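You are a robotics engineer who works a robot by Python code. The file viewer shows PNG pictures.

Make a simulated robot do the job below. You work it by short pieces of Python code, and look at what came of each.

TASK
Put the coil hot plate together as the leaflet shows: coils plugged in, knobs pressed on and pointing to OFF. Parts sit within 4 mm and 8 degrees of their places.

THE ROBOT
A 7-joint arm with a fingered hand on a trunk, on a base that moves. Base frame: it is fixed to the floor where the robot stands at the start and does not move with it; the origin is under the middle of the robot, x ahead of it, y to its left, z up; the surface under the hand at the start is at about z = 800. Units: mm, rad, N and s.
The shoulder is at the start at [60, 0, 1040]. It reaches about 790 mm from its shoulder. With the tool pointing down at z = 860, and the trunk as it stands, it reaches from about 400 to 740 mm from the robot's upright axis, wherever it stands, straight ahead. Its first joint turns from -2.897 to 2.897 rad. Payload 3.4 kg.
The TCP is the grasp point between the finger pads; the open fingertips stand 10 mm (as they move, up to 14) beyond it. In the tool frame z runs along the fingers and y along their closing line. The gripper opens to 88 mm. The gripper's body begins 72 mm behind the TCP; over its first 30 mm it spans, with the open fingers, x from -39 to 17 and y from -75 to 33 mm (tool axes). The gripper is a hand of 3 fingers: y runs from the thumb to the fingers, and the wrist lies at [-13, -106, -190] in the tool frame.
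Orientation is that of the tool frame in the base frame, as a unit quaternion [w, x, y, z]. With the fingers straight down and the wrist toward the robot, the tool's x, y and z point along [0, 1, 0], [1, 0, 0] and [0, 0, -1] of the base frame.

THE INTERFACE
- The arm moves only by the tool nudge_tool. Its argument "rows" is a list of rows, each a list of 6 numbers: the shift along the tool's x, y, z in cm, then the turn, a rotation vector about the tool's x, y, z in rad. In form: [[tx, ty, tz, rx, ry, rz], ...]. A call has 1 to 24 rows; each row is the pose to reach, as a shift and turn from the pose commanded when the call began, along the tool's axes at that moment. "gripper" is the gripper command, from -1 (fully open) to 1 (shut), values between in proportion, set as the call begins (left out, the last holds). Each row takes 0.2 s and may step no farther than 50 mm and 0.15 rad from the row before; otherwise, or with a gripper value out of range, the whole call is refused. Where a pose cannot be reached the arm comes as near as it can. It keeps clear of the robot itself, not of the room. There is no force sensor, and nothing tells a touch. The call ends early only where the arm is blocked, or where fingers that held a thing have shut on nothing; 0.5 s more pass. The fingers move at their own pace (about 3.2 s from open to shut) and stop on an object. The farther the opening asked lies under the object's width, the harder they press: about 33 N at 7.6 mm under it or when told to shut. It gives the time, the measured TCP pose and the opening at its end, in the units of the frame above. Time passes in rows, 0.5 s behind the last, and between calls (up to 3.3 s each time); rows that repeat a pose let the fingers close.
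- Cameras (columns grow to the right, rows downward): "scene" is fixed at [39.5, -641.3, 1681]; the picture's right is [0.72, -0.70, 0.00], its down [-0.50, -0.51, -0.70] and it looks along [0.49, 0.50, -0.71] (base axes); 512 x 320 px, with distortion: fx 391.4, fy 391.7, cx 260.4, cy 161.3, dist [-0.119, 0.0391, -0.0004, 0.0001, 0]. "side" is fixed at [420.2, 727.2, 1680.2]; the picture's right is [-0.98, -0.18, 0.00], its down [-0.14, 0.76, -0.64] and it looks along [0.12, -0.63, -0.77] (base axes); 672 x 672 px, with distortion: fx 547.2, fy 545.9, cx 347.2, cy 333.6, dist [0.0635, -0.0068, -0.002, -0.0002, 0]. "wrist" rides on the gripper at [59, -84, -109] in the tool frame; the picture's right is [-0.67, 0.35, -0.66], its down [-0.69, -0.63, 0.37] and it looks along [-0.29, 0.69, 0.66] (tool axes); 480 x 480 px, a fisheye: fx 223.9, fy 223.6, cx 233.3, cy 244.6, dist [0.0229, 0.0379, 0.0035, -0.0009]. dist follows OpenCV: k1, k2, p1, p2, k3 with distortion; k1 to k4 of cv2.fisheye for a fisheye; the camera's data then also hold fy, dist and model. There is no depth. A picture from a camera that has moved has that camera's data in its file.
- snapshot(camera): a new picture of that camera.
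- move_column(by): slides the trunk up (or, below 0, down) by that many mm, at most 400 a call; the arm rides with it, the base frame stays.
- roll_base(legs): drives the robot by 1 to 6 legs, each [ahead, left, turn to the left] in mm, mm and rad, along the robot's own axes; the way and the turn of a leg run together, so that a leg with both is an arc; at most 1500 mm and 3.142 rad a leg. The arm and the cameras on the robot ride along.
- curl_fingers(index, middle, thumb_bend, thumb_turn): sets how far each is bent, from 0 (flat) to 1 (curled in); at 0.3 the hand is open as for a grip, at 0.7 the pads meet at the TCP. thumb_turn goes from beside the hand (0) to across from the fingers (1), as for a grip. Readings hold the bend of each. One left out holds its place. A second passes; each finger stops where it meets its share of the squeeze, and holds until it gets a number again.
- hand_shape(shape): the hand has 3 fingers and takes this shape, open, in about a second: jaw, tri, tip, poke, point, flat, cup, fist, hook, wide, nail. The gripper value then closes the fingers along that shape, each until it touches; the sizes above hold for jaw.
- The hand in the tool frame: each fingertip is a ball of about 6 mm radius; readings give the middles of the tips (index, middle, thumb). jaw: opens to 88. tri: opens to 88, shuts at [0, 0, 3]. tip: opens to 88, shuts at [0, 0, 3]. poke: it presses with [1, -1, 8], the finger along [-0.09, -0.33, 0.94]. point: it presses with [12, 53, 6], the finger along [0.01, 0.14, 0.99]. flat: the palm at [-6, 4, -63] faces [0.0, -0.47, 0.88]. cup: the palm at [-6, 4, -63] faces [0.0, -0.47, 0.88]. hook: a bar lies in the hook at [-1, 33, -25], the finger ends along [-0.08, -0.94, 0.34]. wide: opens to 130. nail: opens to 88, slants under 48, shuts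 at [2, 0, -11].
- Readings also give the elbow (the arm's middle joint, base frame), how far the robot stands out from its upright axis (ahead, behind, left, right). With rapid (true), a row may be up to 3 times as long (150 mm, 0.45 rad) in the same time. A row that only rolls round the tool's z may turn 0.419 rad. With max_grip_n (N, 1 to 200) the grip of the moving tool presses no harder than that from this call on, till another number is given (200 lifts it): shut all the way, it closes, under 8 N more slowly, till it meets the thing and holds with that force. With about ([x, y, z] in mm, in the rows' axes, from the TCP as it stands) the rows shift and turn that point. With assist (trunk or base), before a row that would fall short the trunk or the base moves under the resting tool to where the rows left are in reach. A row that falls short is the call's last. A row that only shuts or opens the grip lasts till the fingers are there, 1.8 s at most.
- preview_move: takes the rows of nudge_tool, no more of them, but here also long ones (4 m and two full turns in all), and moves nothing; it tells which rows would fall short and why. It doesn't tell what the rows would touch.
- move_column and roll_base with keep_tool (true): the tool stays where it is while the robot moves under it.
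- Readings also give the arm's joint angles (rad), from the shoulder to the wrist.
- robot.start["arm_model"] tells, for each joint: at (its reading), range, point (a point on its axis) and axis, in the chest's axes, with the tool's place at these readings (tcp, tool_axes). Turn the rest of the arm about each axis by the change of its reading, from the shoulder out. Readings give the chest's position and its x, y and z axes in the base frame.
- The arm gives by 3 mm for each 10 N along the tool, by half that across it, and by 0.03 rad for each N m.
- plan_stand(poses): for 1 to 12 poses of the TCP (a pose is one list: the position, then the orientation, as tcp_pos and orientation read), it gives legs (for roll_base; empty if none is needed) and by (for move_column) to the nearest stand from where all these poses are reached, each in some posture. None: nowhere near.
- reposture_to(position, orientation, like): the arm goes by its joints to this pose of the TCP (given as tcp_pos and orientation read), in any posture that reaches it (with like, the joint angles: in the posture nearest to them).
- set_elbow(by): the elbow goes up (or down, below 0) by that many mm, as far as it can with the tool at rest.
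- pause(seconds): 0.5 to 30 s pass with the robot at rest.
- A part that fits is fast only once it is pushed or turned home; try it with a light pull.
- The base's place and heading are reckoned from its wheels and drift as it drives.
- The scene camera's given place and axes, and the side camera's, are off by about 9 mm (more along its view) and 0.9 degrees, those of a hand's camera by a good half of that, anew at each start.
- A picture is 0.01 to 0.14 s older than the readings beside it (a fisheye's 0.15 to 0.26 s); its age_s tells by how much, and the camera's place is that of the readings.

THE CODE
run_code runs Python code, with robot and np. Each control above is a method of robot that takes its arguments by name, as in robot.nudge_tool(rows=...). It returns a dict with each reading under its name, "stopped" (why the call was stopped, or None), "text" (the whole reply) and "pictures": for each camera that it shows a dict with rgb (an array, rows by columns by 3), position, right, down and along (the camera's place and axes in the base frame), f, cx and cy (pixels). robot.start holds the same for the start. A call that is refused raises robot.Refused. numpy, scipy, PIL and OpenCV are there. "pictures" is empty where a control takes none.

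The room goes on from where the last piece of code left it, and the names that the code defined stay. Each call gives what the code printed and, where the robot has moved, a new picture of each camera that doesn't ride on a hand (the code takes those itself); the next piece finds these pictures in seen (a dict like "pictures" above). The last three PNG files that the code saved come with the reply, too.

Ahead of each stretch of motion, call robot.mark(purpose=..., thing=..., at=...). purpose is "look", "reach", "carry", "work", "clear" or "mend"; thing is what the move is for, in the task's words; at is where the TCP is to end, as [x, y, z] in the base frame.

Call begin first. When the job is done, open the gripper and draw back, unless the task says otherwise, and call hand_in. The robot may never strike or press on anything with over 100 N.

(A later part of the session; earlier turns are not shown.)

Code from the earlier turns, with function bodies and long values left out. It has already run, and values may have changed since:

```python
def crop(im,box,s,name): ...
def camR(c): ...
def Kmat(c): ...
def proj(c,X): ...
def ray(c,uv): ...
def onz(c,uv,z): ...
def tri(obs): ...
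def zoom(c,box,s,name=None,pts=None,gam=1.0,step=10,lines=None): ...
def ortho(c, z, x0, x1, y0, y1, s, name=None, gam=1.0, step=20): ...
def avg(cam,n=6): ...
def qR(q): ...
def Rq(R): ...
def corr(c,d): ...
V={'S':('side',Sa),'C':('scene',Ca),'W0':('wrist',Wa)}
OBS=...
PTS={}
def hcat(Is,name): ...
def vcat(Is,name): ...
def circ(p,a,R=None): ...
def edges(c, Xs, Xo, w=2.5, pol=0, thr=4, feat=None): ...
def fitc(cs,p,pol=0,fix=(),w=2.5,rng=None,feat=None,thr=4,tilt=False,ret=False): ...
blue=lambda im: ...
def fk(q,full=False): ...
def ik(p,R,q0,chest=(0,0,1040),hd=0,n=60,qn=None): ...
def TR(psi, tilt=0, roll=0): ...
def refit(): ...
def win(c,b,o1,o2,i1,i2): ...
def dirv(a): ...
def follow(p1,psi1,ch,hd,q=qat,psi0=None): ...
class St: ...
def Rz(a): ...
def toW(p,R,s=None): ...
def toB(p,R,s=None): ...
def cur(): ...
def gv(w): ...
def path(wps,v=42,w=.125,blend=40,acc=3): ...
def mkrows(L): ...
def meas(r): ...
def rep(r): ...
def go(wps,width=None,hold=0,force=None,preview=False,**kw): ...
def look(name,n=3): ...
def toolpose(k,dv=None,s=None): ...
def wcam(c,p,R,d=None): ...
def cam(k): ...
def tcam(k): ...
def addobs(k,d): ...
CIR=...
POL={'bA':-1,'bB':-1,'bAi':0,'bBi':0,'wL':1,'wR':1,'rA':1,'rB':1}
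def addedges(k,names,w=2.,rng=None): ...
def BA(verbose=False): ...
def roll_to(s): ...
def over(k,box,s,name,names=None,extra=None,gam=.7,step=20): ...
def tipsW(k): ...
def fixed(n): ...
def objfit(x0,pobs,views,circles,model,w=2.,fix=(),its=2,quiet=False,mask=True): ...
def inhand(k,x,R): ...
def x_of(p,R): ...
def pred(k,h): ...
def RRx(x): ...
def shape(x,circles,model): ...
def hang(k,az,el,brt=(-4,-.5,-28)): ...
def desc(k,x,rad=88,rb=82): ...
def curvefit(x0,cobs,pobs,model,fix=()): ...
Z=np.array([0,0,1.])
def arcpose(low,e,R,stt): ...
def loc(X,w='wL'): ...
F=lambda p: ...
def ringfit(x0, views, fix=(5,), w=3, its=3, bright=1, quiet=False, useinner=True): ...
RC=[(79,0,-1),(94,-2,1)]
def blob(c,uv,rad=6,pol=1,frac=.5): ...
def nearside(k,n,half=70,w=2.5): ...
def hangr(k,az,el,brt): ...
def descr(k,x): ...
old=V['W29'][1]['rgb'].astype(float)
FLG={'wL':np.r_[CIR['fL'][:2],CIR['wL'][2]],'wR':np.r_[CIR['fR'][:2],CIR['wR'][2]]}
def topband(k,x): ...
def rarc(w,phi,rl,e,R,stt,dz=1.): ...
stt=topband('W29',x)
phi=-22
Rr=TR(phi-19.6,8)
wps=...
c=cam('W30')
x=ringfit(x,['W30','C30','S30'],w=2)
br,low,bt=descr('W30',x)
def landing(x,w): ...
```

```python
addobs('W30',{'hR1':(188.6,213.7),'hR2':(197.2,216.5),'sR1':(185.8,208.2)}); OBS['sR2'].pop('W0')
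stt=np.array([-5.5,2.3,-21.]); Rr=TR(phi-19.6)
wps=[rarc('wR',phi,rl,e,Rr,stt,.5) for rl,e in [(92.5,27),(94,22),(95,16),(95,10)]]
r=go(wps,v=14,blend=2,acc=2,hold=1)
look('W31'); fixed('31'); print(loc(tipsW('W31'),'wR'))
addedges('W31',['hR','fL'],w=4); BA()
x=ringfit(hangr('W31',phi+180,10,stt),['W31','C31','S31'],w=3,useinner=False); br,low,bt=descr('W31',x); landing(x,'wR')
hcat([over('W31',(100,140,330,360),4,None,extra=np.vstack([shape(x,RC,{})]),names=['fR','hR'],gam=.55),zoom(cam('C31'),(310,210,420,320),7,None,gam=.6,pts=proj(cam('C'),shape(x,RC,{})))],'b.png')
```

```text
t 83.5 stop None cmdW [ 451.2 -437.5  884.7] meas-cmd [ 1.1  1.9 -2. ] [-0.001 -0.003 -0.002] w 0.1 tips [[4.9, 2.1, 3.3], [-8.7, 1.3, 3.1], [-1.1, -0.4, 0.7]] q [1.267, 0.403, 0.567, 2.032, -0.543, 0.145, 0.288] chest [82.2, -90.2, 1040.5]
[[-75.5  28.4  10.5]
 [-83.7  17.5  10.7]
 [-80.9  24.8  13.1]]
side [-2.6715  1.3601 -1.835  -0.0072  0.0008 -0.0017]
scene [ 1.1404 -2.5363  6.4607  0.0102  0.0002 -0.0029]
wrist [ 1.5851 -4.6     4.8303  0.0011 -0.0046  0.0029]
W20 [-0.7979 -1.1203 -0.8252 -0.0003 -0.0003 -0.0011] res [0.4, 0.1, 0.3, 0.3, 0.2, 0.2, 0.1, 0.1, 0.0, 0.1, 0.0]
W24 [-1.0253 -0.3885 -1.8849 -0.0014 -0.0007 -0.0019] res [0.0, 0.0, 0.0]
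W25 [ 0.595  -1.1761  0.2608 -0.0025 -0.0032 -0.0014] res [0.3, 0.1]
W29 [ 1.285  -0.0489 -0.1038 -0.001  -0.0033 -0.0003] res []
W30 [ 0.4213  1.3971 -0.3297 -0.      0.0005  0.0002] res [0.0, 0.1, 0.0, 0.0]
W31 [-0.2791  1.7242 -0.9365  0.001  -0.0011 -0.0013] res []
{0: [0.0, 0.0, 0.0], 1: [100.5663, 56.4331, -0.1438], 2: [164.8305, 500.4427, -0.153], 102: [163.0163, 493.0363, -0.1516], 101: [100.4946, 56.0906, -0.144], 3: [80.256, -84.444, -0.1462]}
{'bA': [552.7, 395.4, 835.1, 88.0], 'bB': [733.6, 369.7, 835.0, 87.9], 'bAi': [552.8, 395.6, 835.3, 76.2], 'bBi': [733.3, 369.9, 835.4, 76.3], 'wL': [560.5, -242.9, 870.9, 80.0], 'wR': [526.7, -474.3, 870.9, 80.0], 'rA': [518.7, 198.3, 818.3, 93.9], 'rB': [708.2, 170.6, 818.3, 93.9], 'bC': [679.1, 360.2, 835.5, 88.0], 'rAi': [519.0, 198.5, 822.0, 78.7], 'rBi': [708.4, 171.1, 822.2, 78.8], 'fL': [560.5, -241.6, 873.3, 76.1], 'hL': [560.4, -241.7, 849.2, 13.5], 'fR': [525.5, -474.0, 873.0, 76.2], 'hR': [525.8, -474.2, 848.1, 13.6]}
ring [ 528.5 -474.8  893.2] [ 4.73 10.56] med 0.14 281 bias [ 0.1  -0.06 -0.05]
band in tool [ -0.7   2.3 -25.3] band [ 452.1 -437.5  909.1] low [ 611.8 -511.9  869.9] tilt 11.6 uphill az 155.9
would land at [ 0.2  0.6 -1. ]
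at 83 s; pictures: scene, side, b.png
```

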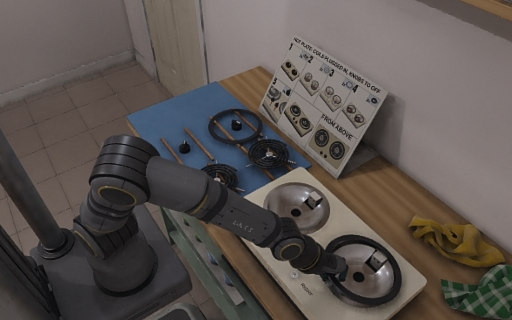

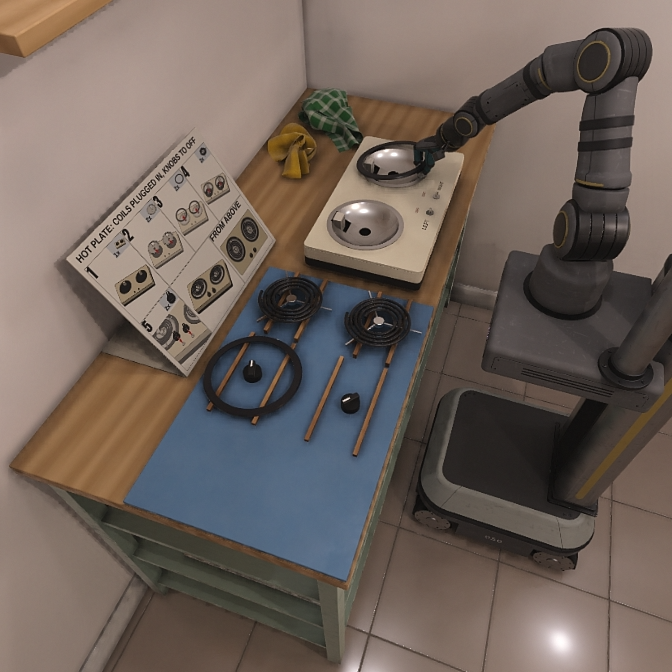

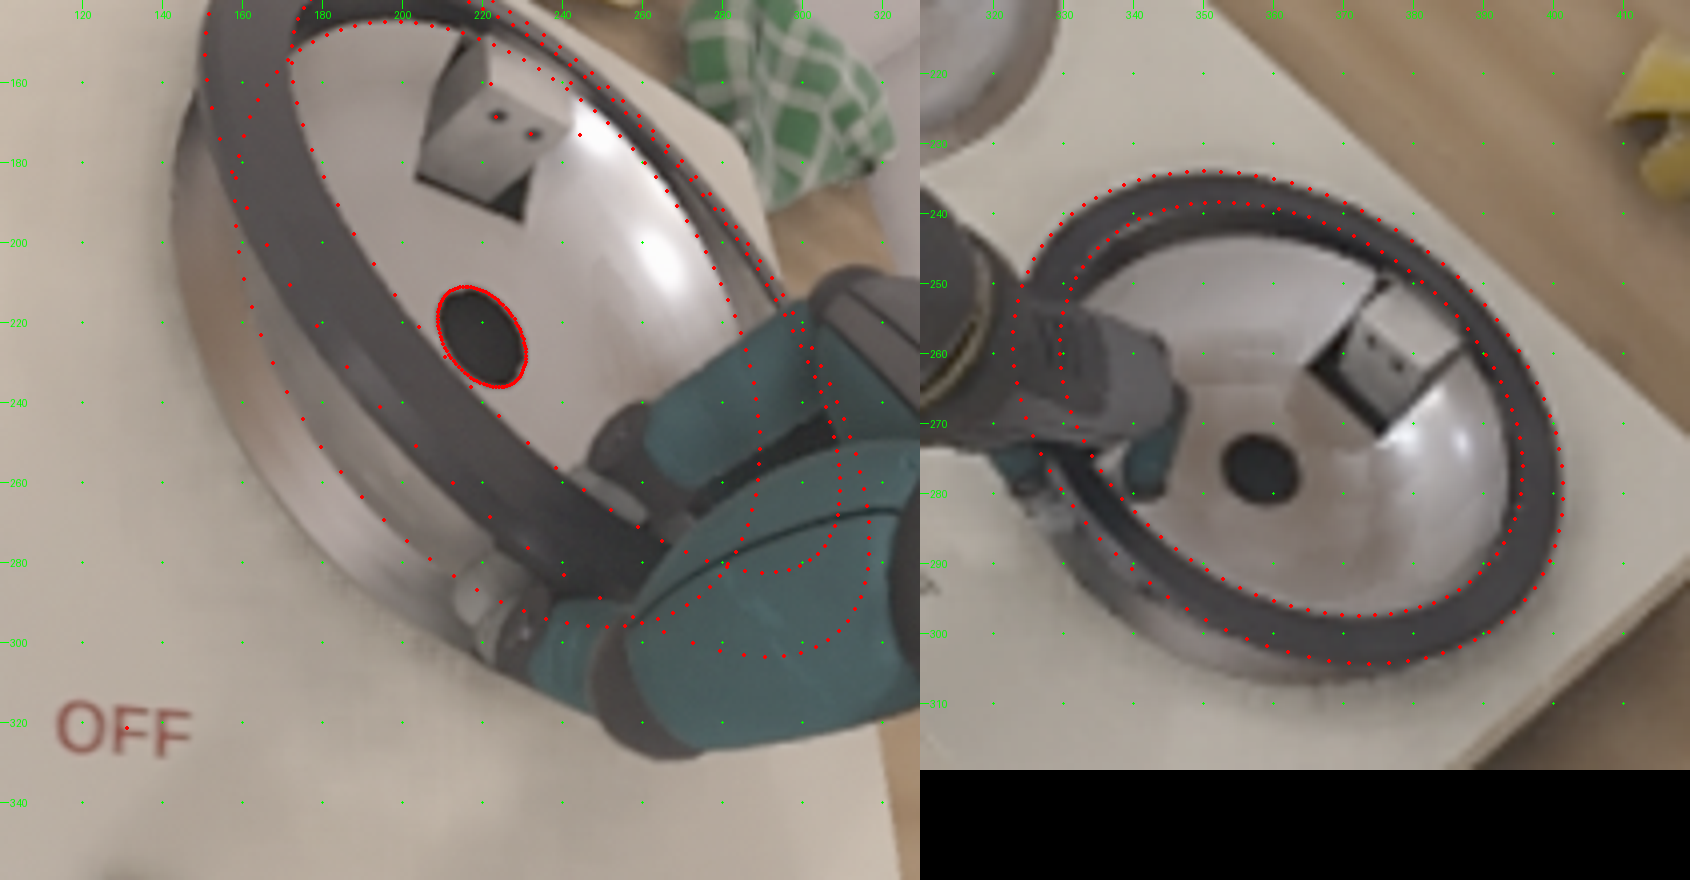

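```python
p,R_=cur()
r=go([(p-1.6*dirv(phi)-1.2*Z,TR(phi-12))],width=34,v=.35,w=.022,acc=1,hold=1)
look('W32'); fixed('32')
addedges('W32',['hR','fL'],w=4); BA()
x=ringfit(np.r_[FLG['wR']+5*Z,0,0,0],['W32','C32','S32'],w=3,useinner=False); print(x[:3]-FLG['wR'])
hcat([over('W32',(100,100,330,360),3.5,None,extra=np.vstack([shape(x,RC,{})]),names=['hR'],gam=.55),zoom(cam('C32'),(310,210,420,320),7,None,gam=.6)],'b.png')
```

```text
t 85.5 stop None cmdW [ 449.4 -436.6  883.5] meas-cmd [-0.7  1.4  0.1] [-0.002 -0.004  0.   ] w 34.5 tips [[5.2, 22.2, 2.9], [-8.1, 23.4, 3.3], [-0.2, -24.5, 2.0]] q [1.506, 0.489, 0.806, 2.014, -0.532, 0.185, 0.07] chest [82.2, -90.3, 1040.5]
side [-2.7514  1.4066 -1.6959 -0.0072  0.001  -0.0016]
scene [ 1.0114 -2.4606  6.6886  0.0102  0.0002 -0.0028]
wrist [ 1.6227 -4.6115  4.8358  0.001  -0.0047  0.0032]
W24 [-1.0719 -0.3091 -1.8979 -0.0015 -0.0007 -0.0017] res [0.0, 0.0, 0.1]
W25 [ 0.559  -1.0934  0.2363 -0.0026 -0.0032 -0.0013] res [0.3, 0.1]
W29 [ 1.2694  0.0476 -0.1084 -0.0008 -0.0033 -0.0004] res []
W30 [ 0.4374  1.5744 -0.2996 -0.0002  0.0005  0.0007] res [0.0, 0.2, 0.0, 0.0]
W31 [-0.2546  1.9107 -0.8753  0.0007 -0.0012 -0.0008] res []
W32 [-0.2423  0.2066  0.0882  0.0008 -0.0021 -0.0019] res []
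{0: [0.0, 0.0, 0.0], 1: [100.5056, 56.4747, -0.1439], 2: [164.7743, 500.3637, -0.1529], 102: [162.9426, 492.9493, -0.1515], 101: [100.5188, 56.0201, -0.1439], 3: [80.213, -84.3815, -0.1466]}
{'bA': [552.7, 395.4, 835.1, 88.0], 'bB': [733.5, 369.7, 835.1, 87.9], 'bAi': [552.8, 395.6, 835.3, 76.2], 'bBi': [733.2, 369.8, 835.4, 76.3], 'wL': [560.4, -242.9, 870.9, 79.9], 'wR': [526.6, -474.1, 870.9, 80.0], 'rA': [518.6, 198.3, 818.3, 93.9], 'rB': [708.1, 170.6, 818.3, 93.9], 'bC': [679.0, 360.2, 835.5, 88.0], 'rAi': [518.9, 198.5, 822.1, 78.7], 'rBi': [708.3, 171.1, 822.2, 78.8], 'fL': [560.4, -241.5, 873.3, 76.1], 'hL': [560.3, -241.6, 849.3, 13.5], 'fR': [525.4, -473.9, 873.0, 76.2], 'hR': [525.6, -474.0, 848.3, 13.6]}
ring [ 526.6 -474.3  874.9] [-0.05  0.  ] med 0.08 306 bias [-0.18 -0.12 -0.28]
[ 1.10440181 -0.34750194  3.98593527]
at 85 s; pictures: scene, side, b.png
```

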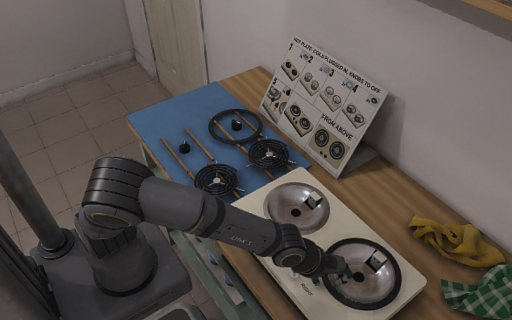

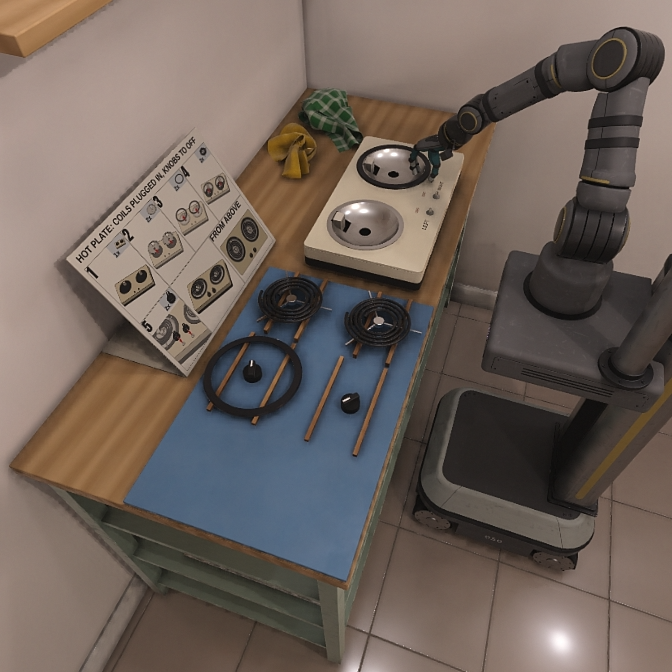

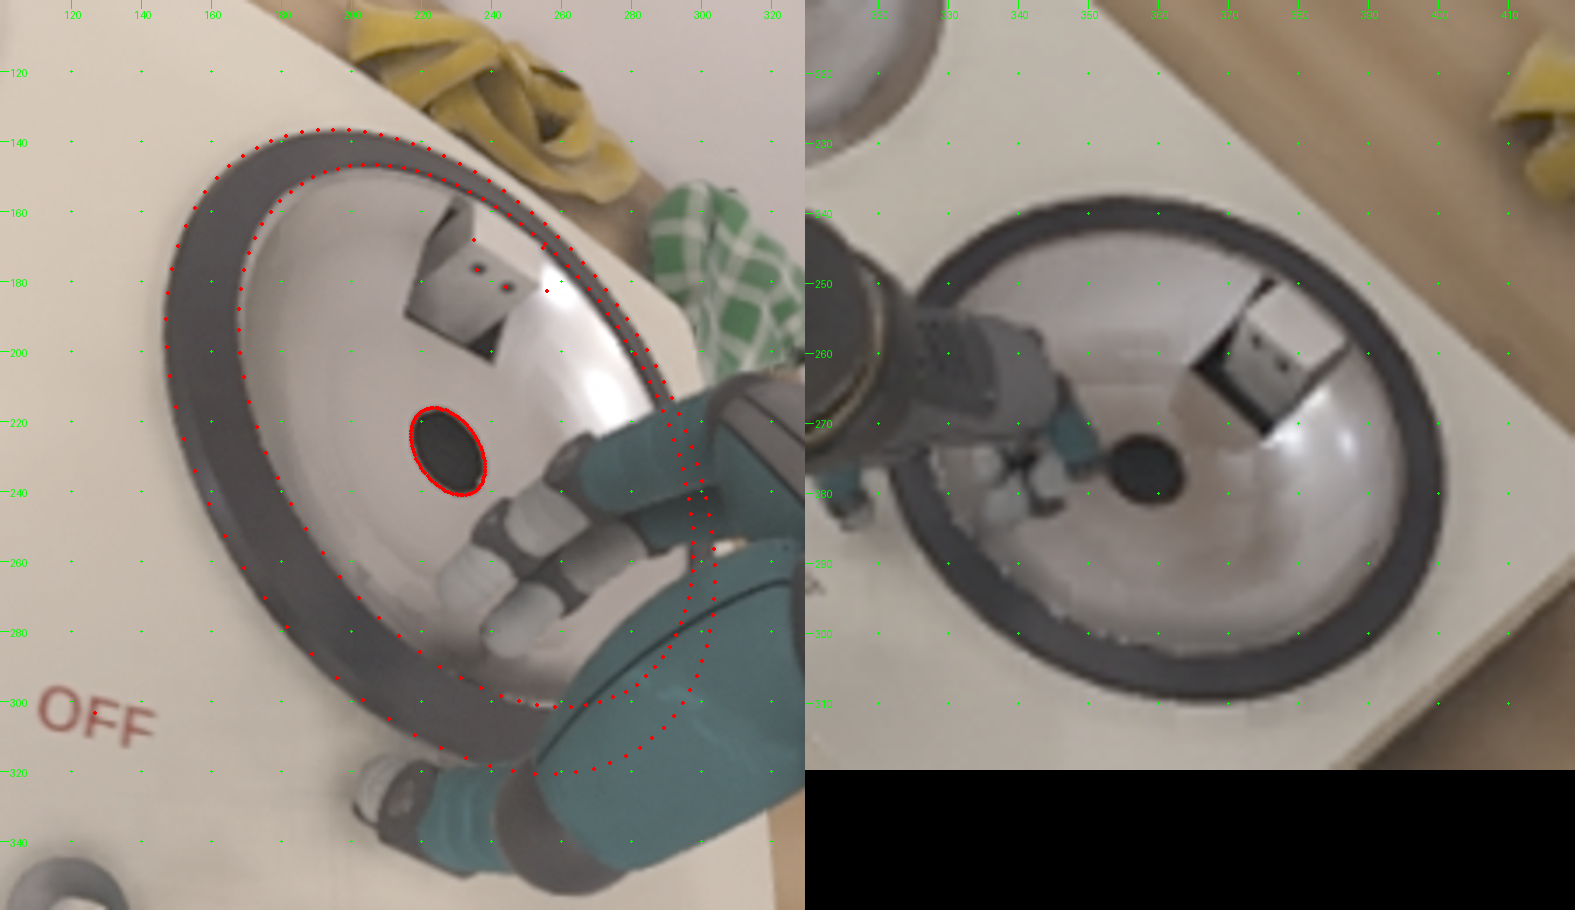

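```python
c=cam('W32'); addobs('W32',{'hR1':blob(c,proj(c,PTS['hR1']),3,-1),'hR2':blob(c,proj(c,PTS['hR2']),3,-1)})
HD=np.arctan2(*(CIR['wR'][:2]-CIR['wL'][:2])*[1,-1]); HDd=np.degrees(HD); U=dirv(HDd); Vv=dirv(HDd+90); Rb=Rz(HD)
Rg=TR(HDd); gR=CIR['rB'][:3]-86*U+1*Vv; gR[2]=822
robot.mark(purpose='reach',thing='second trim ring',at=F(gR))
p,R_=cur()
wps=[(p+50*Z+15*Vv+10*U,R_),(np.r_[(Rb@[570,-60,0])[:2],940],TR(HDd-10)),(gR+75*Z-40*Vv,Rg),(gR+22*Z,Rg)]
low=CIR['rB'][:3]+87*U; low[2]=808.5; stt=np.array([0,1,-14.])
def standup(low):
    W_=[]
    for e in (15,25,35,45,55,65,75,85):
        Rr=TR(HDd-10*e/85,20*max(0,e-25)/60); W_.append((low+179*(-np.cos(np.radians(e))*U+np.sin(np.radians(e))*Z)-Rr@stt+Z,Rr))
    return W_+[(W_[-1][0]+50*Z,Rr)]
go(wps+standup(low),preview=True,blend=5)
r=go(wps,v=45,blend=30,hold=1,width=31)
look('W33'); fixed('33')
over('W33',(100,100,400,400),4,'a.png',names=['rB','rBi'],gam=.55)
xr=ringfit(np.r_[CIR['rB'][:2],822,0,0,0],['W33'],fix=(3,4,5)); print(((tipsW('W33')-xr[:3])@Rb).round(1))
```

```text
26 every row is in reach
fingertips at the last pose, as now bent (base frame): [[809.0, 150.0, 1027.0], [804.0, 137.0, 1027.0], [765.0, 159.0, 1012.0]]
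t 90.3 stop None cmdW [623.2 184.  844. ] meas-cmd [ 1.7  0.4 -2.2] [-0.007 -0.002 -0.005] w 31.6 tips [[4.6, 22.4, 2.6], [-9.1, 21.0, 2.9], [0.1, -22.2, 2.4]] q [-0.264, 0.942, 0.763, 1.473, -1.497, 0.929, 1.66] chest [82.6, -88.7, 1039.3]
ring [709.8 170.8 822.7] [0. 0.] med 0.18 96 bias [0.03]
[[ -65.2    5.1   18.7]
 [ -66.6   -8.6   18.4]
 [-109.8    0.6   18.9]]
at 90 s; pictures: scene, side, a.png
```

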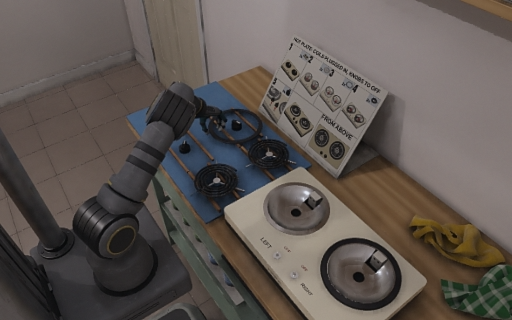

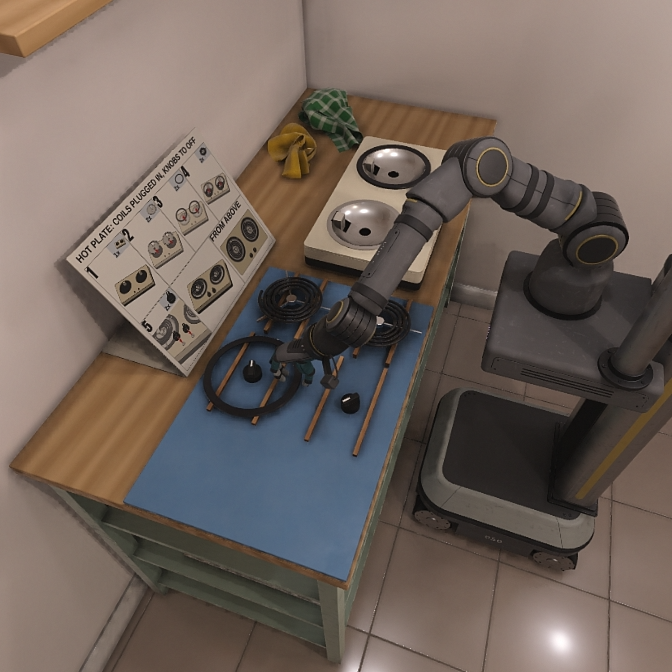

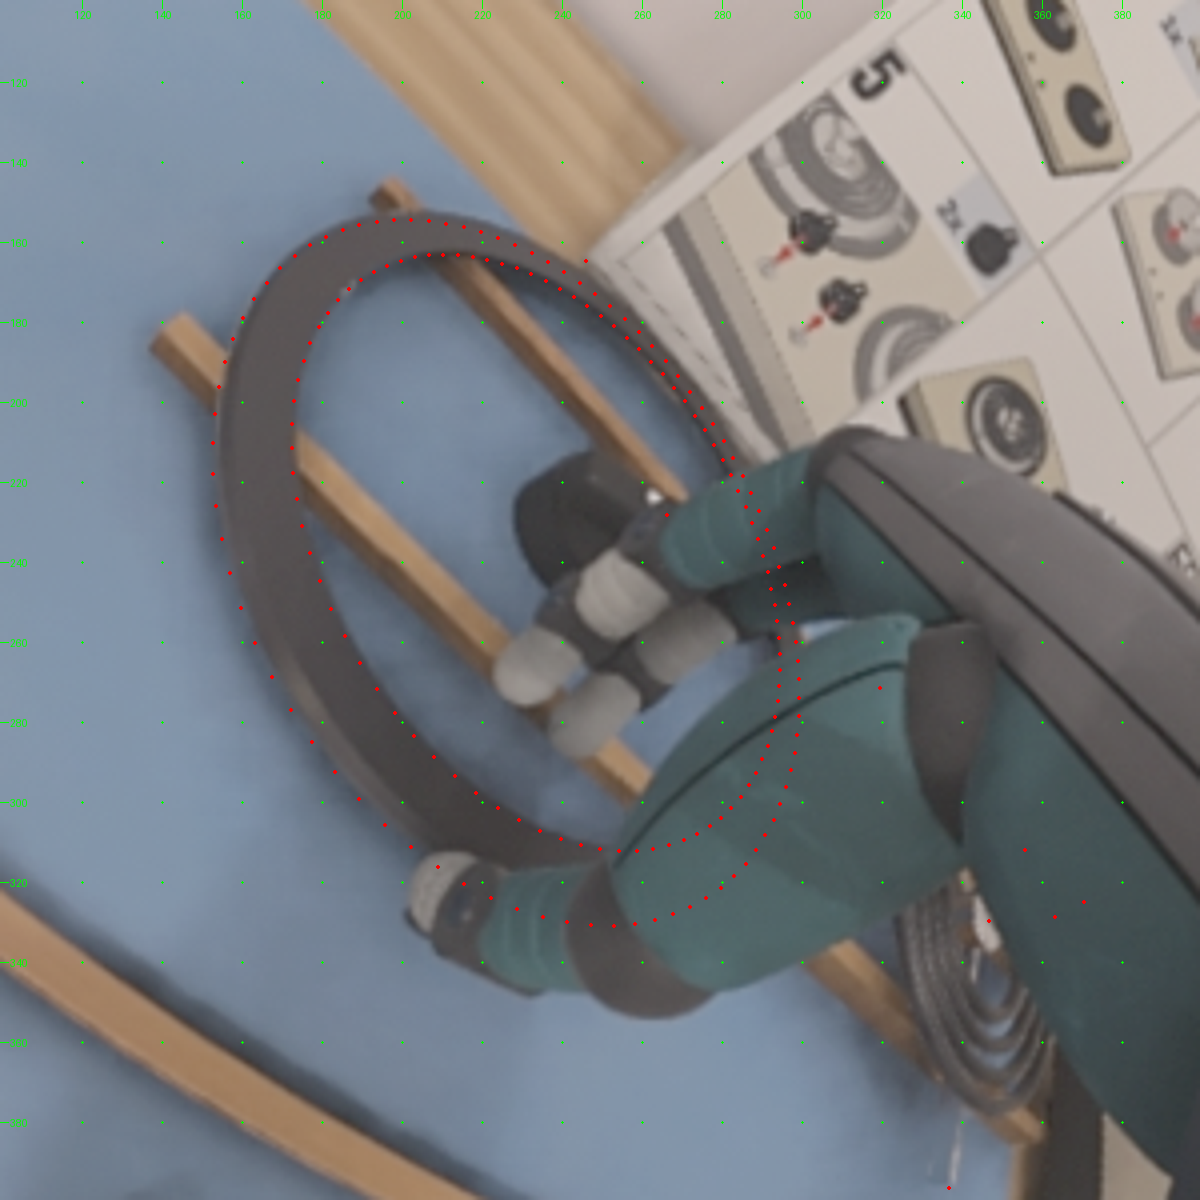

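```python
p,R_=cur(); gR=p-23*Z+1.5*U
r=go([(gR,R_)],v=12,acc=2)
look('W34',1); x=ringfit(xr,['W34'],fix=(3,4,5),w=4); print(((tipsW('W34')-x[:3])@Rb).round(1))
assert np.linalg.norm(x[:3]-xr[:3])<5
r=go([],width=0,force=10,hold=2)
look('W35'); over('W35',(100,100,400,400),3,'a.png',names=['rB','rBi'],gam=.55)
```

```text
t 91.4 stop None cmdW [624.6 183.7 821. ] meas-cmd [-1.6 -1.1 -1.2] [-0.007 -0.002 -0.005] w 31.6 tips [[4.6, 22.4, 2.6], [-9.1, 21.0, 2.9], [0.1, -22.2, 2.4]] q [-0.267, 0.998, 0.756, 1.464, -1.56, 0.92, 1.703] chest [84.6, -88.4, 1041.0]
ring [711.  171.4 818.7] [0. 0.] med 0.24 93 bias [0.03]
[[ -64.8    4.3   -0.3]
 [ -66.2   -9.4   -0.6]
 [-109.4   -0.2   -0.1]]
t 93.7 stop None cmdW [624.6 183.7 821. ] meas-cmd [-1.6 -1.2 -1.2] [-0.007 -0.002 -0.005] w 3.2 tips [[4.6, 3.2, 1.8], [-8.5, 1.3, 1.5], [-0.8, -5.7, 0.1]] q [-0.267, 0.998, 0.756, 1.464, -1.56, 0.92, 1.703] chest [84.6, -88.4, 1040.9]
at 94 s; pictures: scene, side, a.png
```

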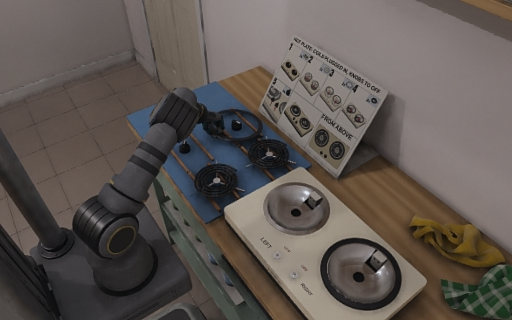

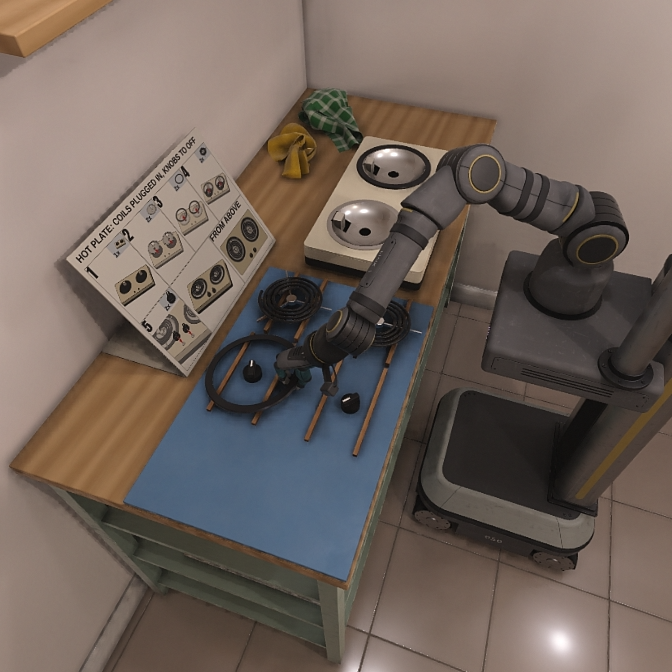

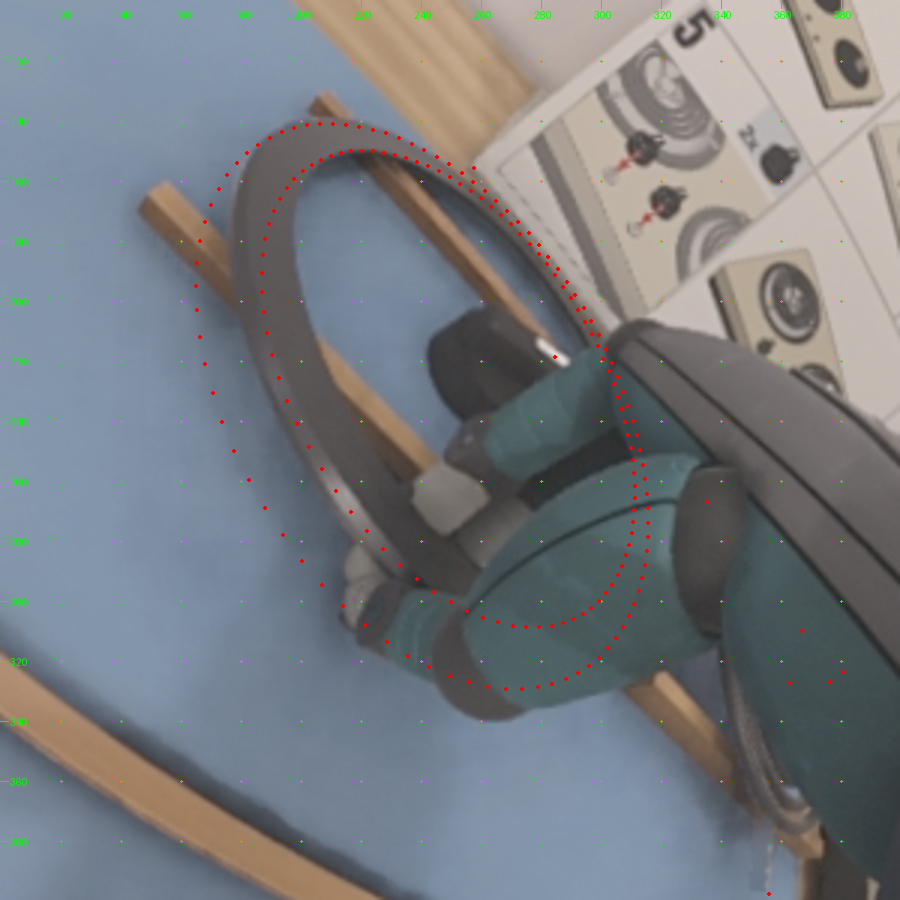

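```python
phi=HDd+35; Rr=TR(phi-17,6); stt=np.array([0,1,-14.])
robot.mark(purpose='carry',thing='second trim ring',at=F(FLG['wL']-86*dirv(phi)+13*Z))
su=standup(low); p=su[-1][0]
pe=rarc('wL',phi,95.5,88,Rr,np.array([-5,4,-14.]))[0]+20*Z
wps=su+[(p+(pe-p)*.3+35*Z-15*U,TR(HDd,14)),(p+(pe-p)*.85+15*Z,Rr),(pe,Rr)]
print(p,pe)
go(wps+[rarc('wL',phi,95.5,e,Rr,stt) for e in (88,60,30,10)],preview=True,v=26,blend=10)
r=go(wps,v=26,blend=12,acc=4,hold=1)
```

```text
[ 782.41467517  159.03397541 1024.32113412] [ 639.59338555 -195.20947668 1058.06578543]
39 every row is in reach
fingertips at the last pose, as now bent (base frame): [[492.0, -279.0, 889.0], [493.0, -292.0, 888.0], [484.0, -285.0, 890.0]]
t 101.4 stop None cmdW [ 639.6 -195.2 1058.1] meas-cmd [-1.8  0.1 -1.7] [-0. -0. -0.] w 0.0 tips [[4.8, -0.1, 2.5], [-9.7, -0.7, 1.8], [-0.3, -4.7, 0.9]] q [1.234, 0.754, 1.522, 1.611, -0.764, 0.756, 0.017] chest [83.5, -88.6, 1037.9]
at 101 s; pictures: scene, side
```

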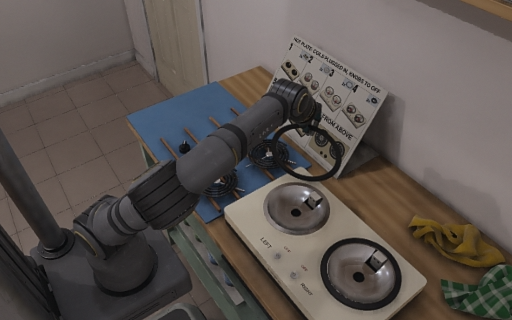

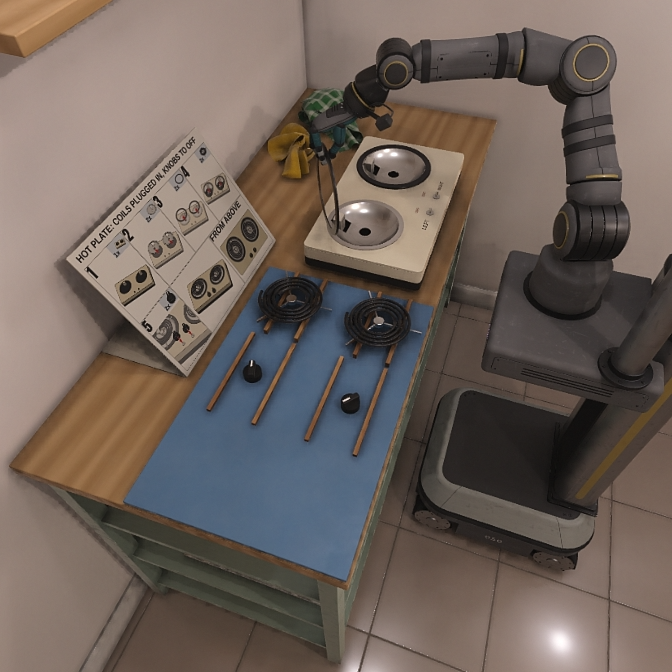

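```python
look('W36'); fixed('36')
x=hangr('W36',phi+180,88,(-5,4,-14))
hcat([over('W36',(0,140,400,480),2.6,None,extra=shape(x,RC,{}),names=['fL','hL'],gam=.55),zoom(cam('C36'),(265,100,385,240),6,None,gam=.6,pts=proj(cam('C'),shape(x,RC,{})))],'a.png')
```

```text
at 101 s; pictures: a.png
```

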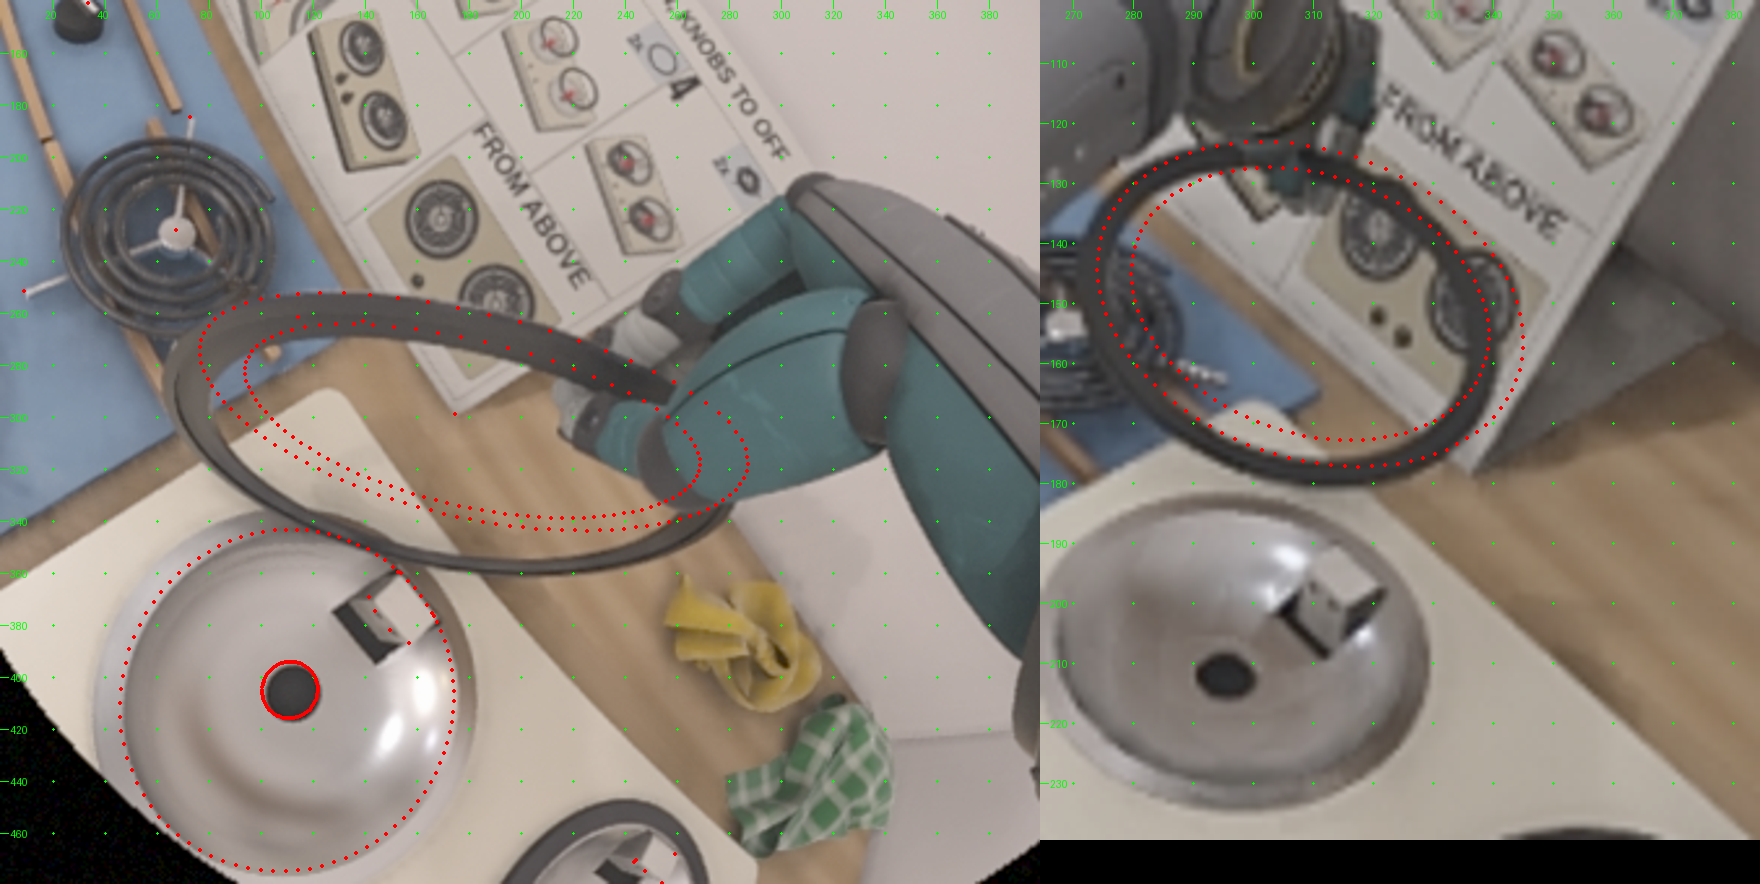

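```python
x0=curvefit(x,[('W36',(94,-3),[(62,286),(100,338),(200,360.5),(260,350),(130,251.5),(220,267)]),('W36',(79,-2),[(79.5,290),(140,269),(200,277)]),('C36',(94,-2),[(270.8,146),(301,123),(340.2,158),(313,181),(283,170)])],[],{},fix=(5,))
x0=ringfit(x0,['W36','C36']); descr('W36',x0)
r=robot.pause(seconds=1); rep(r)
look('W36'); fixed('36')
c=cam('W36'); addobs('W36',{'medB':blob(c,proj(c,PTS['medB']),11,1,.55)}); addedges('W36',['fL','hL'],w=3); BA()
x=ringfit(x0,['W36','C36'],w=5,its=5); br,low,bt=descr('W36',x); print(topband('W36',x))
hcat([over('W36',(0,140,400,480),2.6,None,extra=shape(x,RC,{}),names=['fL','hL'],gam=.55),zoom(cam('C36'),(265,100,385,240),6,None,gam=.6,pts=proj(cam('C'),shape(x,RC,{})))],'a.png')
```

```text
curvefit [ 631.1 -198.7  989.6] [ -42.7   86.8 -153.3] [-1.2  2.1 -0.4  0.1  0.2 -0.3  0.8 -0.3  0.5 -0.6 -1.3 -1.7 -1.9 -1.6]
ring [ 629.8 -199.4  993.5] [-40.33  85.44] med 0.61 334 bias [-0.49  0.3 ]
band in tool [ -1.7  -2.9 -22.2] band [ 634.8 -197.8 1079.8] low [ 619.1 -204.6  900.1] tilt 94.5 uphill az -154.7
t 102.4 stop None cmdW [ 639.6 -195.2 1058.1] meas-cmd [-1.8  0.1 -1.7] [-0. -0. -0.] w 0.0 tips [[4.8, -0.1, 2.5], [-9.7, -0.7, 1.8], [0.1, -4.1, 0.9]] q [1.232, 0.752, 1.52, 1.609, -0.766, 0.756, 0.019] chest [83.5, -88.6, 1037.9]
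side [-2.8833  1.4654 -1.6156 -0.0071  0.0011 -0.0015]
scene [ 0.8945 -2.5454  6.5894  0.0101  0.0003 -0.0027]
wrist [ 1.5484 -4.5735  4.8785  0.001  -0.0043  0.0033]
W25 [ 0.2941 -1.1101  0.1142 -0.0029 -0.0033 -0.0014] res [0.3, 0.1]
W29 [ 1.1648  0.092  -0.0719 -0.0007 -0.0032 -0.0004] res []
W30 [ 0.3423  1.5672 -0.2987 -0.0002  0.0003  0.0012] res [0.0, 0.1, 0.2, 0.2]
W31 [-0.2878  1.9198 -0.8724  0.0004 -0.0012 -0.0005] res []
W32 [-0.2033  0.1997  0.0597  0.0008 -0.0019 -0.0013] res [0.1, 0.2]
W36 [-0.2106  0.0239 -1.0492  0.0005 -0.0021 -0.0039] res [2.0]
{0: [0.0, 0.0, 0.0], 1: [100.4522, 56.369, -0.1438], 2: [164.7419, 500.259, -0.1529], 102: [162.9327, 492.7576, -0.1513], 101: [100.5481, 55.89, -0.1438], 3: [80.5915, -83.986, -0.1477]}
{'bA': [552.7, 395.3, 835.1, 88.0], 'bB': [733.5, 369.6, 835.1, 87.9], 'bAi': [552.8, 395.5, 835.4, 76.2], 'bBi': [733.2, 369.7, 835.4, 76.3], 'wL': [560.3, -242.9, 871.0, 79.9], 'wR': [526.5, -474.2, 871.0, 79.9], 'rA': [518.6, 198.2, 818.4, 93.9], 'rB': [708.1, 170.5, 818.4, 93.9], 'bC': [679.0, 360.1, 835.6, 88.0], 'rAi': [519.0, 198.4, 822.2, 78.7], 'rBi': [708.3, 171.1, 822.3, 78.8], 'fL': [560.3, -241.6, 873.3, 76.1], 'hL': [560.3, -241.6, 849.4, 13.6], 'fR': [525.3, -473.9, 873.1, 76.2], 'hR': [525.5, -474.1, 848.3, 13.6]}
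ring [ 633.4 -195.6  986.5] [-40.5   85.19] med 0.5 217 bias [-0.3  -0.07]
band in tool [ -0.4   1.  -15.8] band [ 639.  -195.9 1072.9] low [ 623.1 -200.9  893.1] tilt 94.3 uphill az -154.6
[  2.50807595   0.19945332 -15.95771284]
at 102 s; pictures: scene, side, a.png
```

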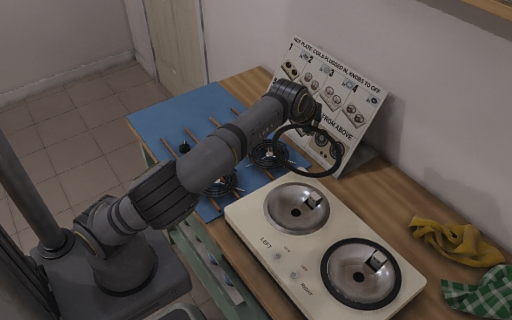

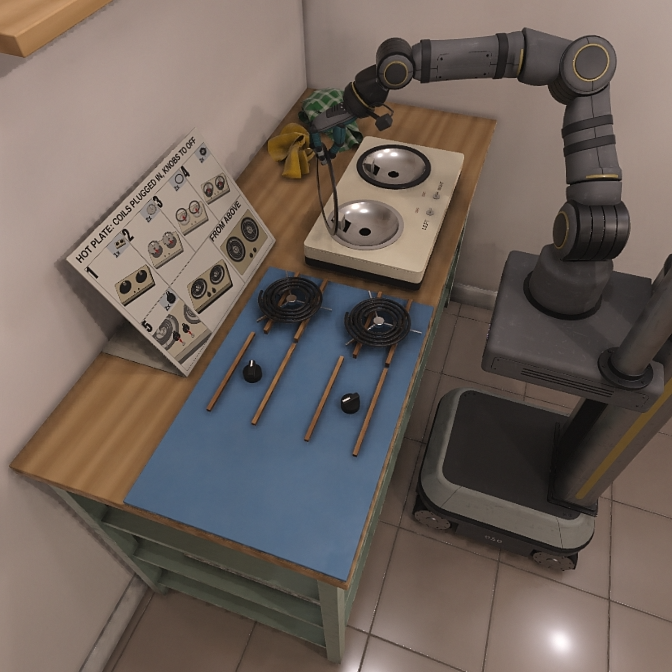

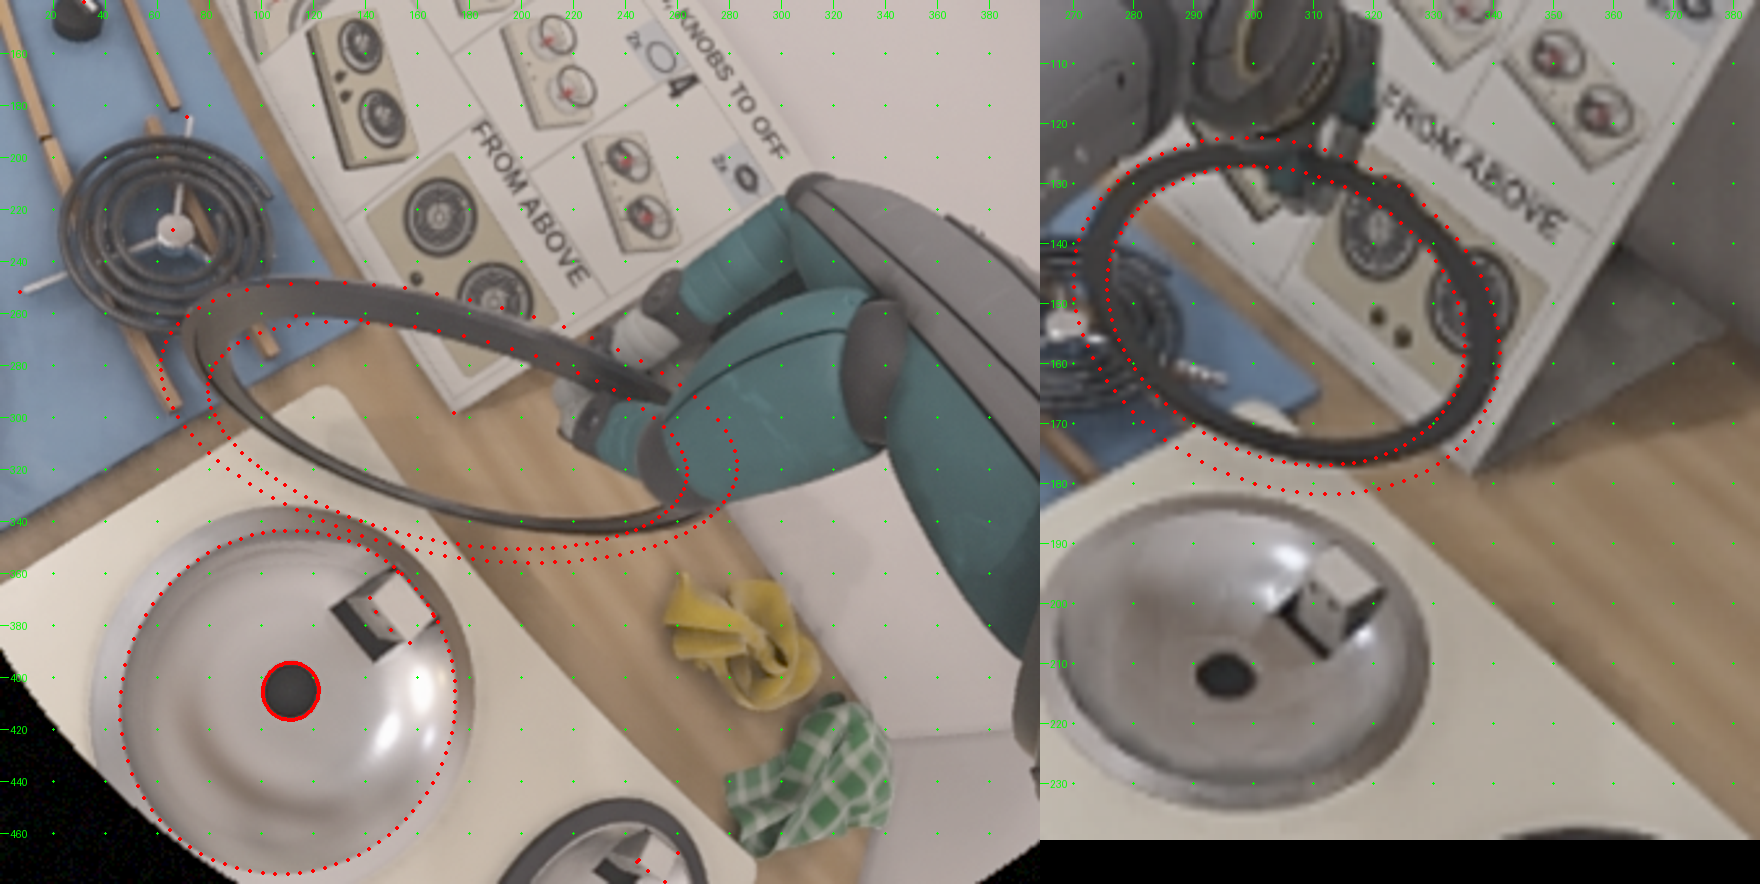

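```python
OBS['medB'].pop('W36')
xs=curvefit(x,[('W36',(94,-3),[(68.5,270),(100,306),(200,344),(250,342),(115,247),(200,266)]),('W36',(79,-2),[(85.5,274),(130,262.5),(200,278)])],[],{},fix=(5,))
xs=ringfit(xs,['W36']); descr('W36',xs)
r=robot.pause(seconds=3)
look('W36'); fixed('36')
x=ringfit(xs,['W36','C36'],w=6,its=5); br,low,bt=descr('W36',x); print(topband('W36',x))
hcat([over('W36',(0,140,400,480),2.6,None,extra=shape(x,RC,{}),names=['fL','hL'],gam=.55),zoom(cam('C36'),(265,100,385,240),6,None,gam=.6,pts=proj(cam('C'),shape(x,RC,{})))],'a.png')
```

```text
curvefit [ 643.6 -191.   983.4] [ -36.3   78.7 -153.3] [ 0.2 -0.7  1.1 -0.4  0.2 -0.2  0.1 -0.8  0.6]
ring [ 644.4 -192.2  984.5] [-35.96  78.13] med 0.15 119 bias [-0.34]
band in tool [ -0.4  -0.3 -13.8] band [ 637.9 -196.  1070.7] low [ 646.3 -191.4  890.4] tilt 86.0 uphill az -155.3
ring [ 637.1 -195.4  985.9] [-38.9   82.38] med 0.28 331 bias [-0.3  -0.09]
band in tool [ -0.9  -0.3 -15.5] band [ 637.9 -196.6 1072.4] low [ 631.5 -198.2  892. ] tilt 91.1 uphill az -154.7
[  0.51109705  -0.70748926 -15.57916   ]
at 105 s; pictures: scene, side, a.png
```

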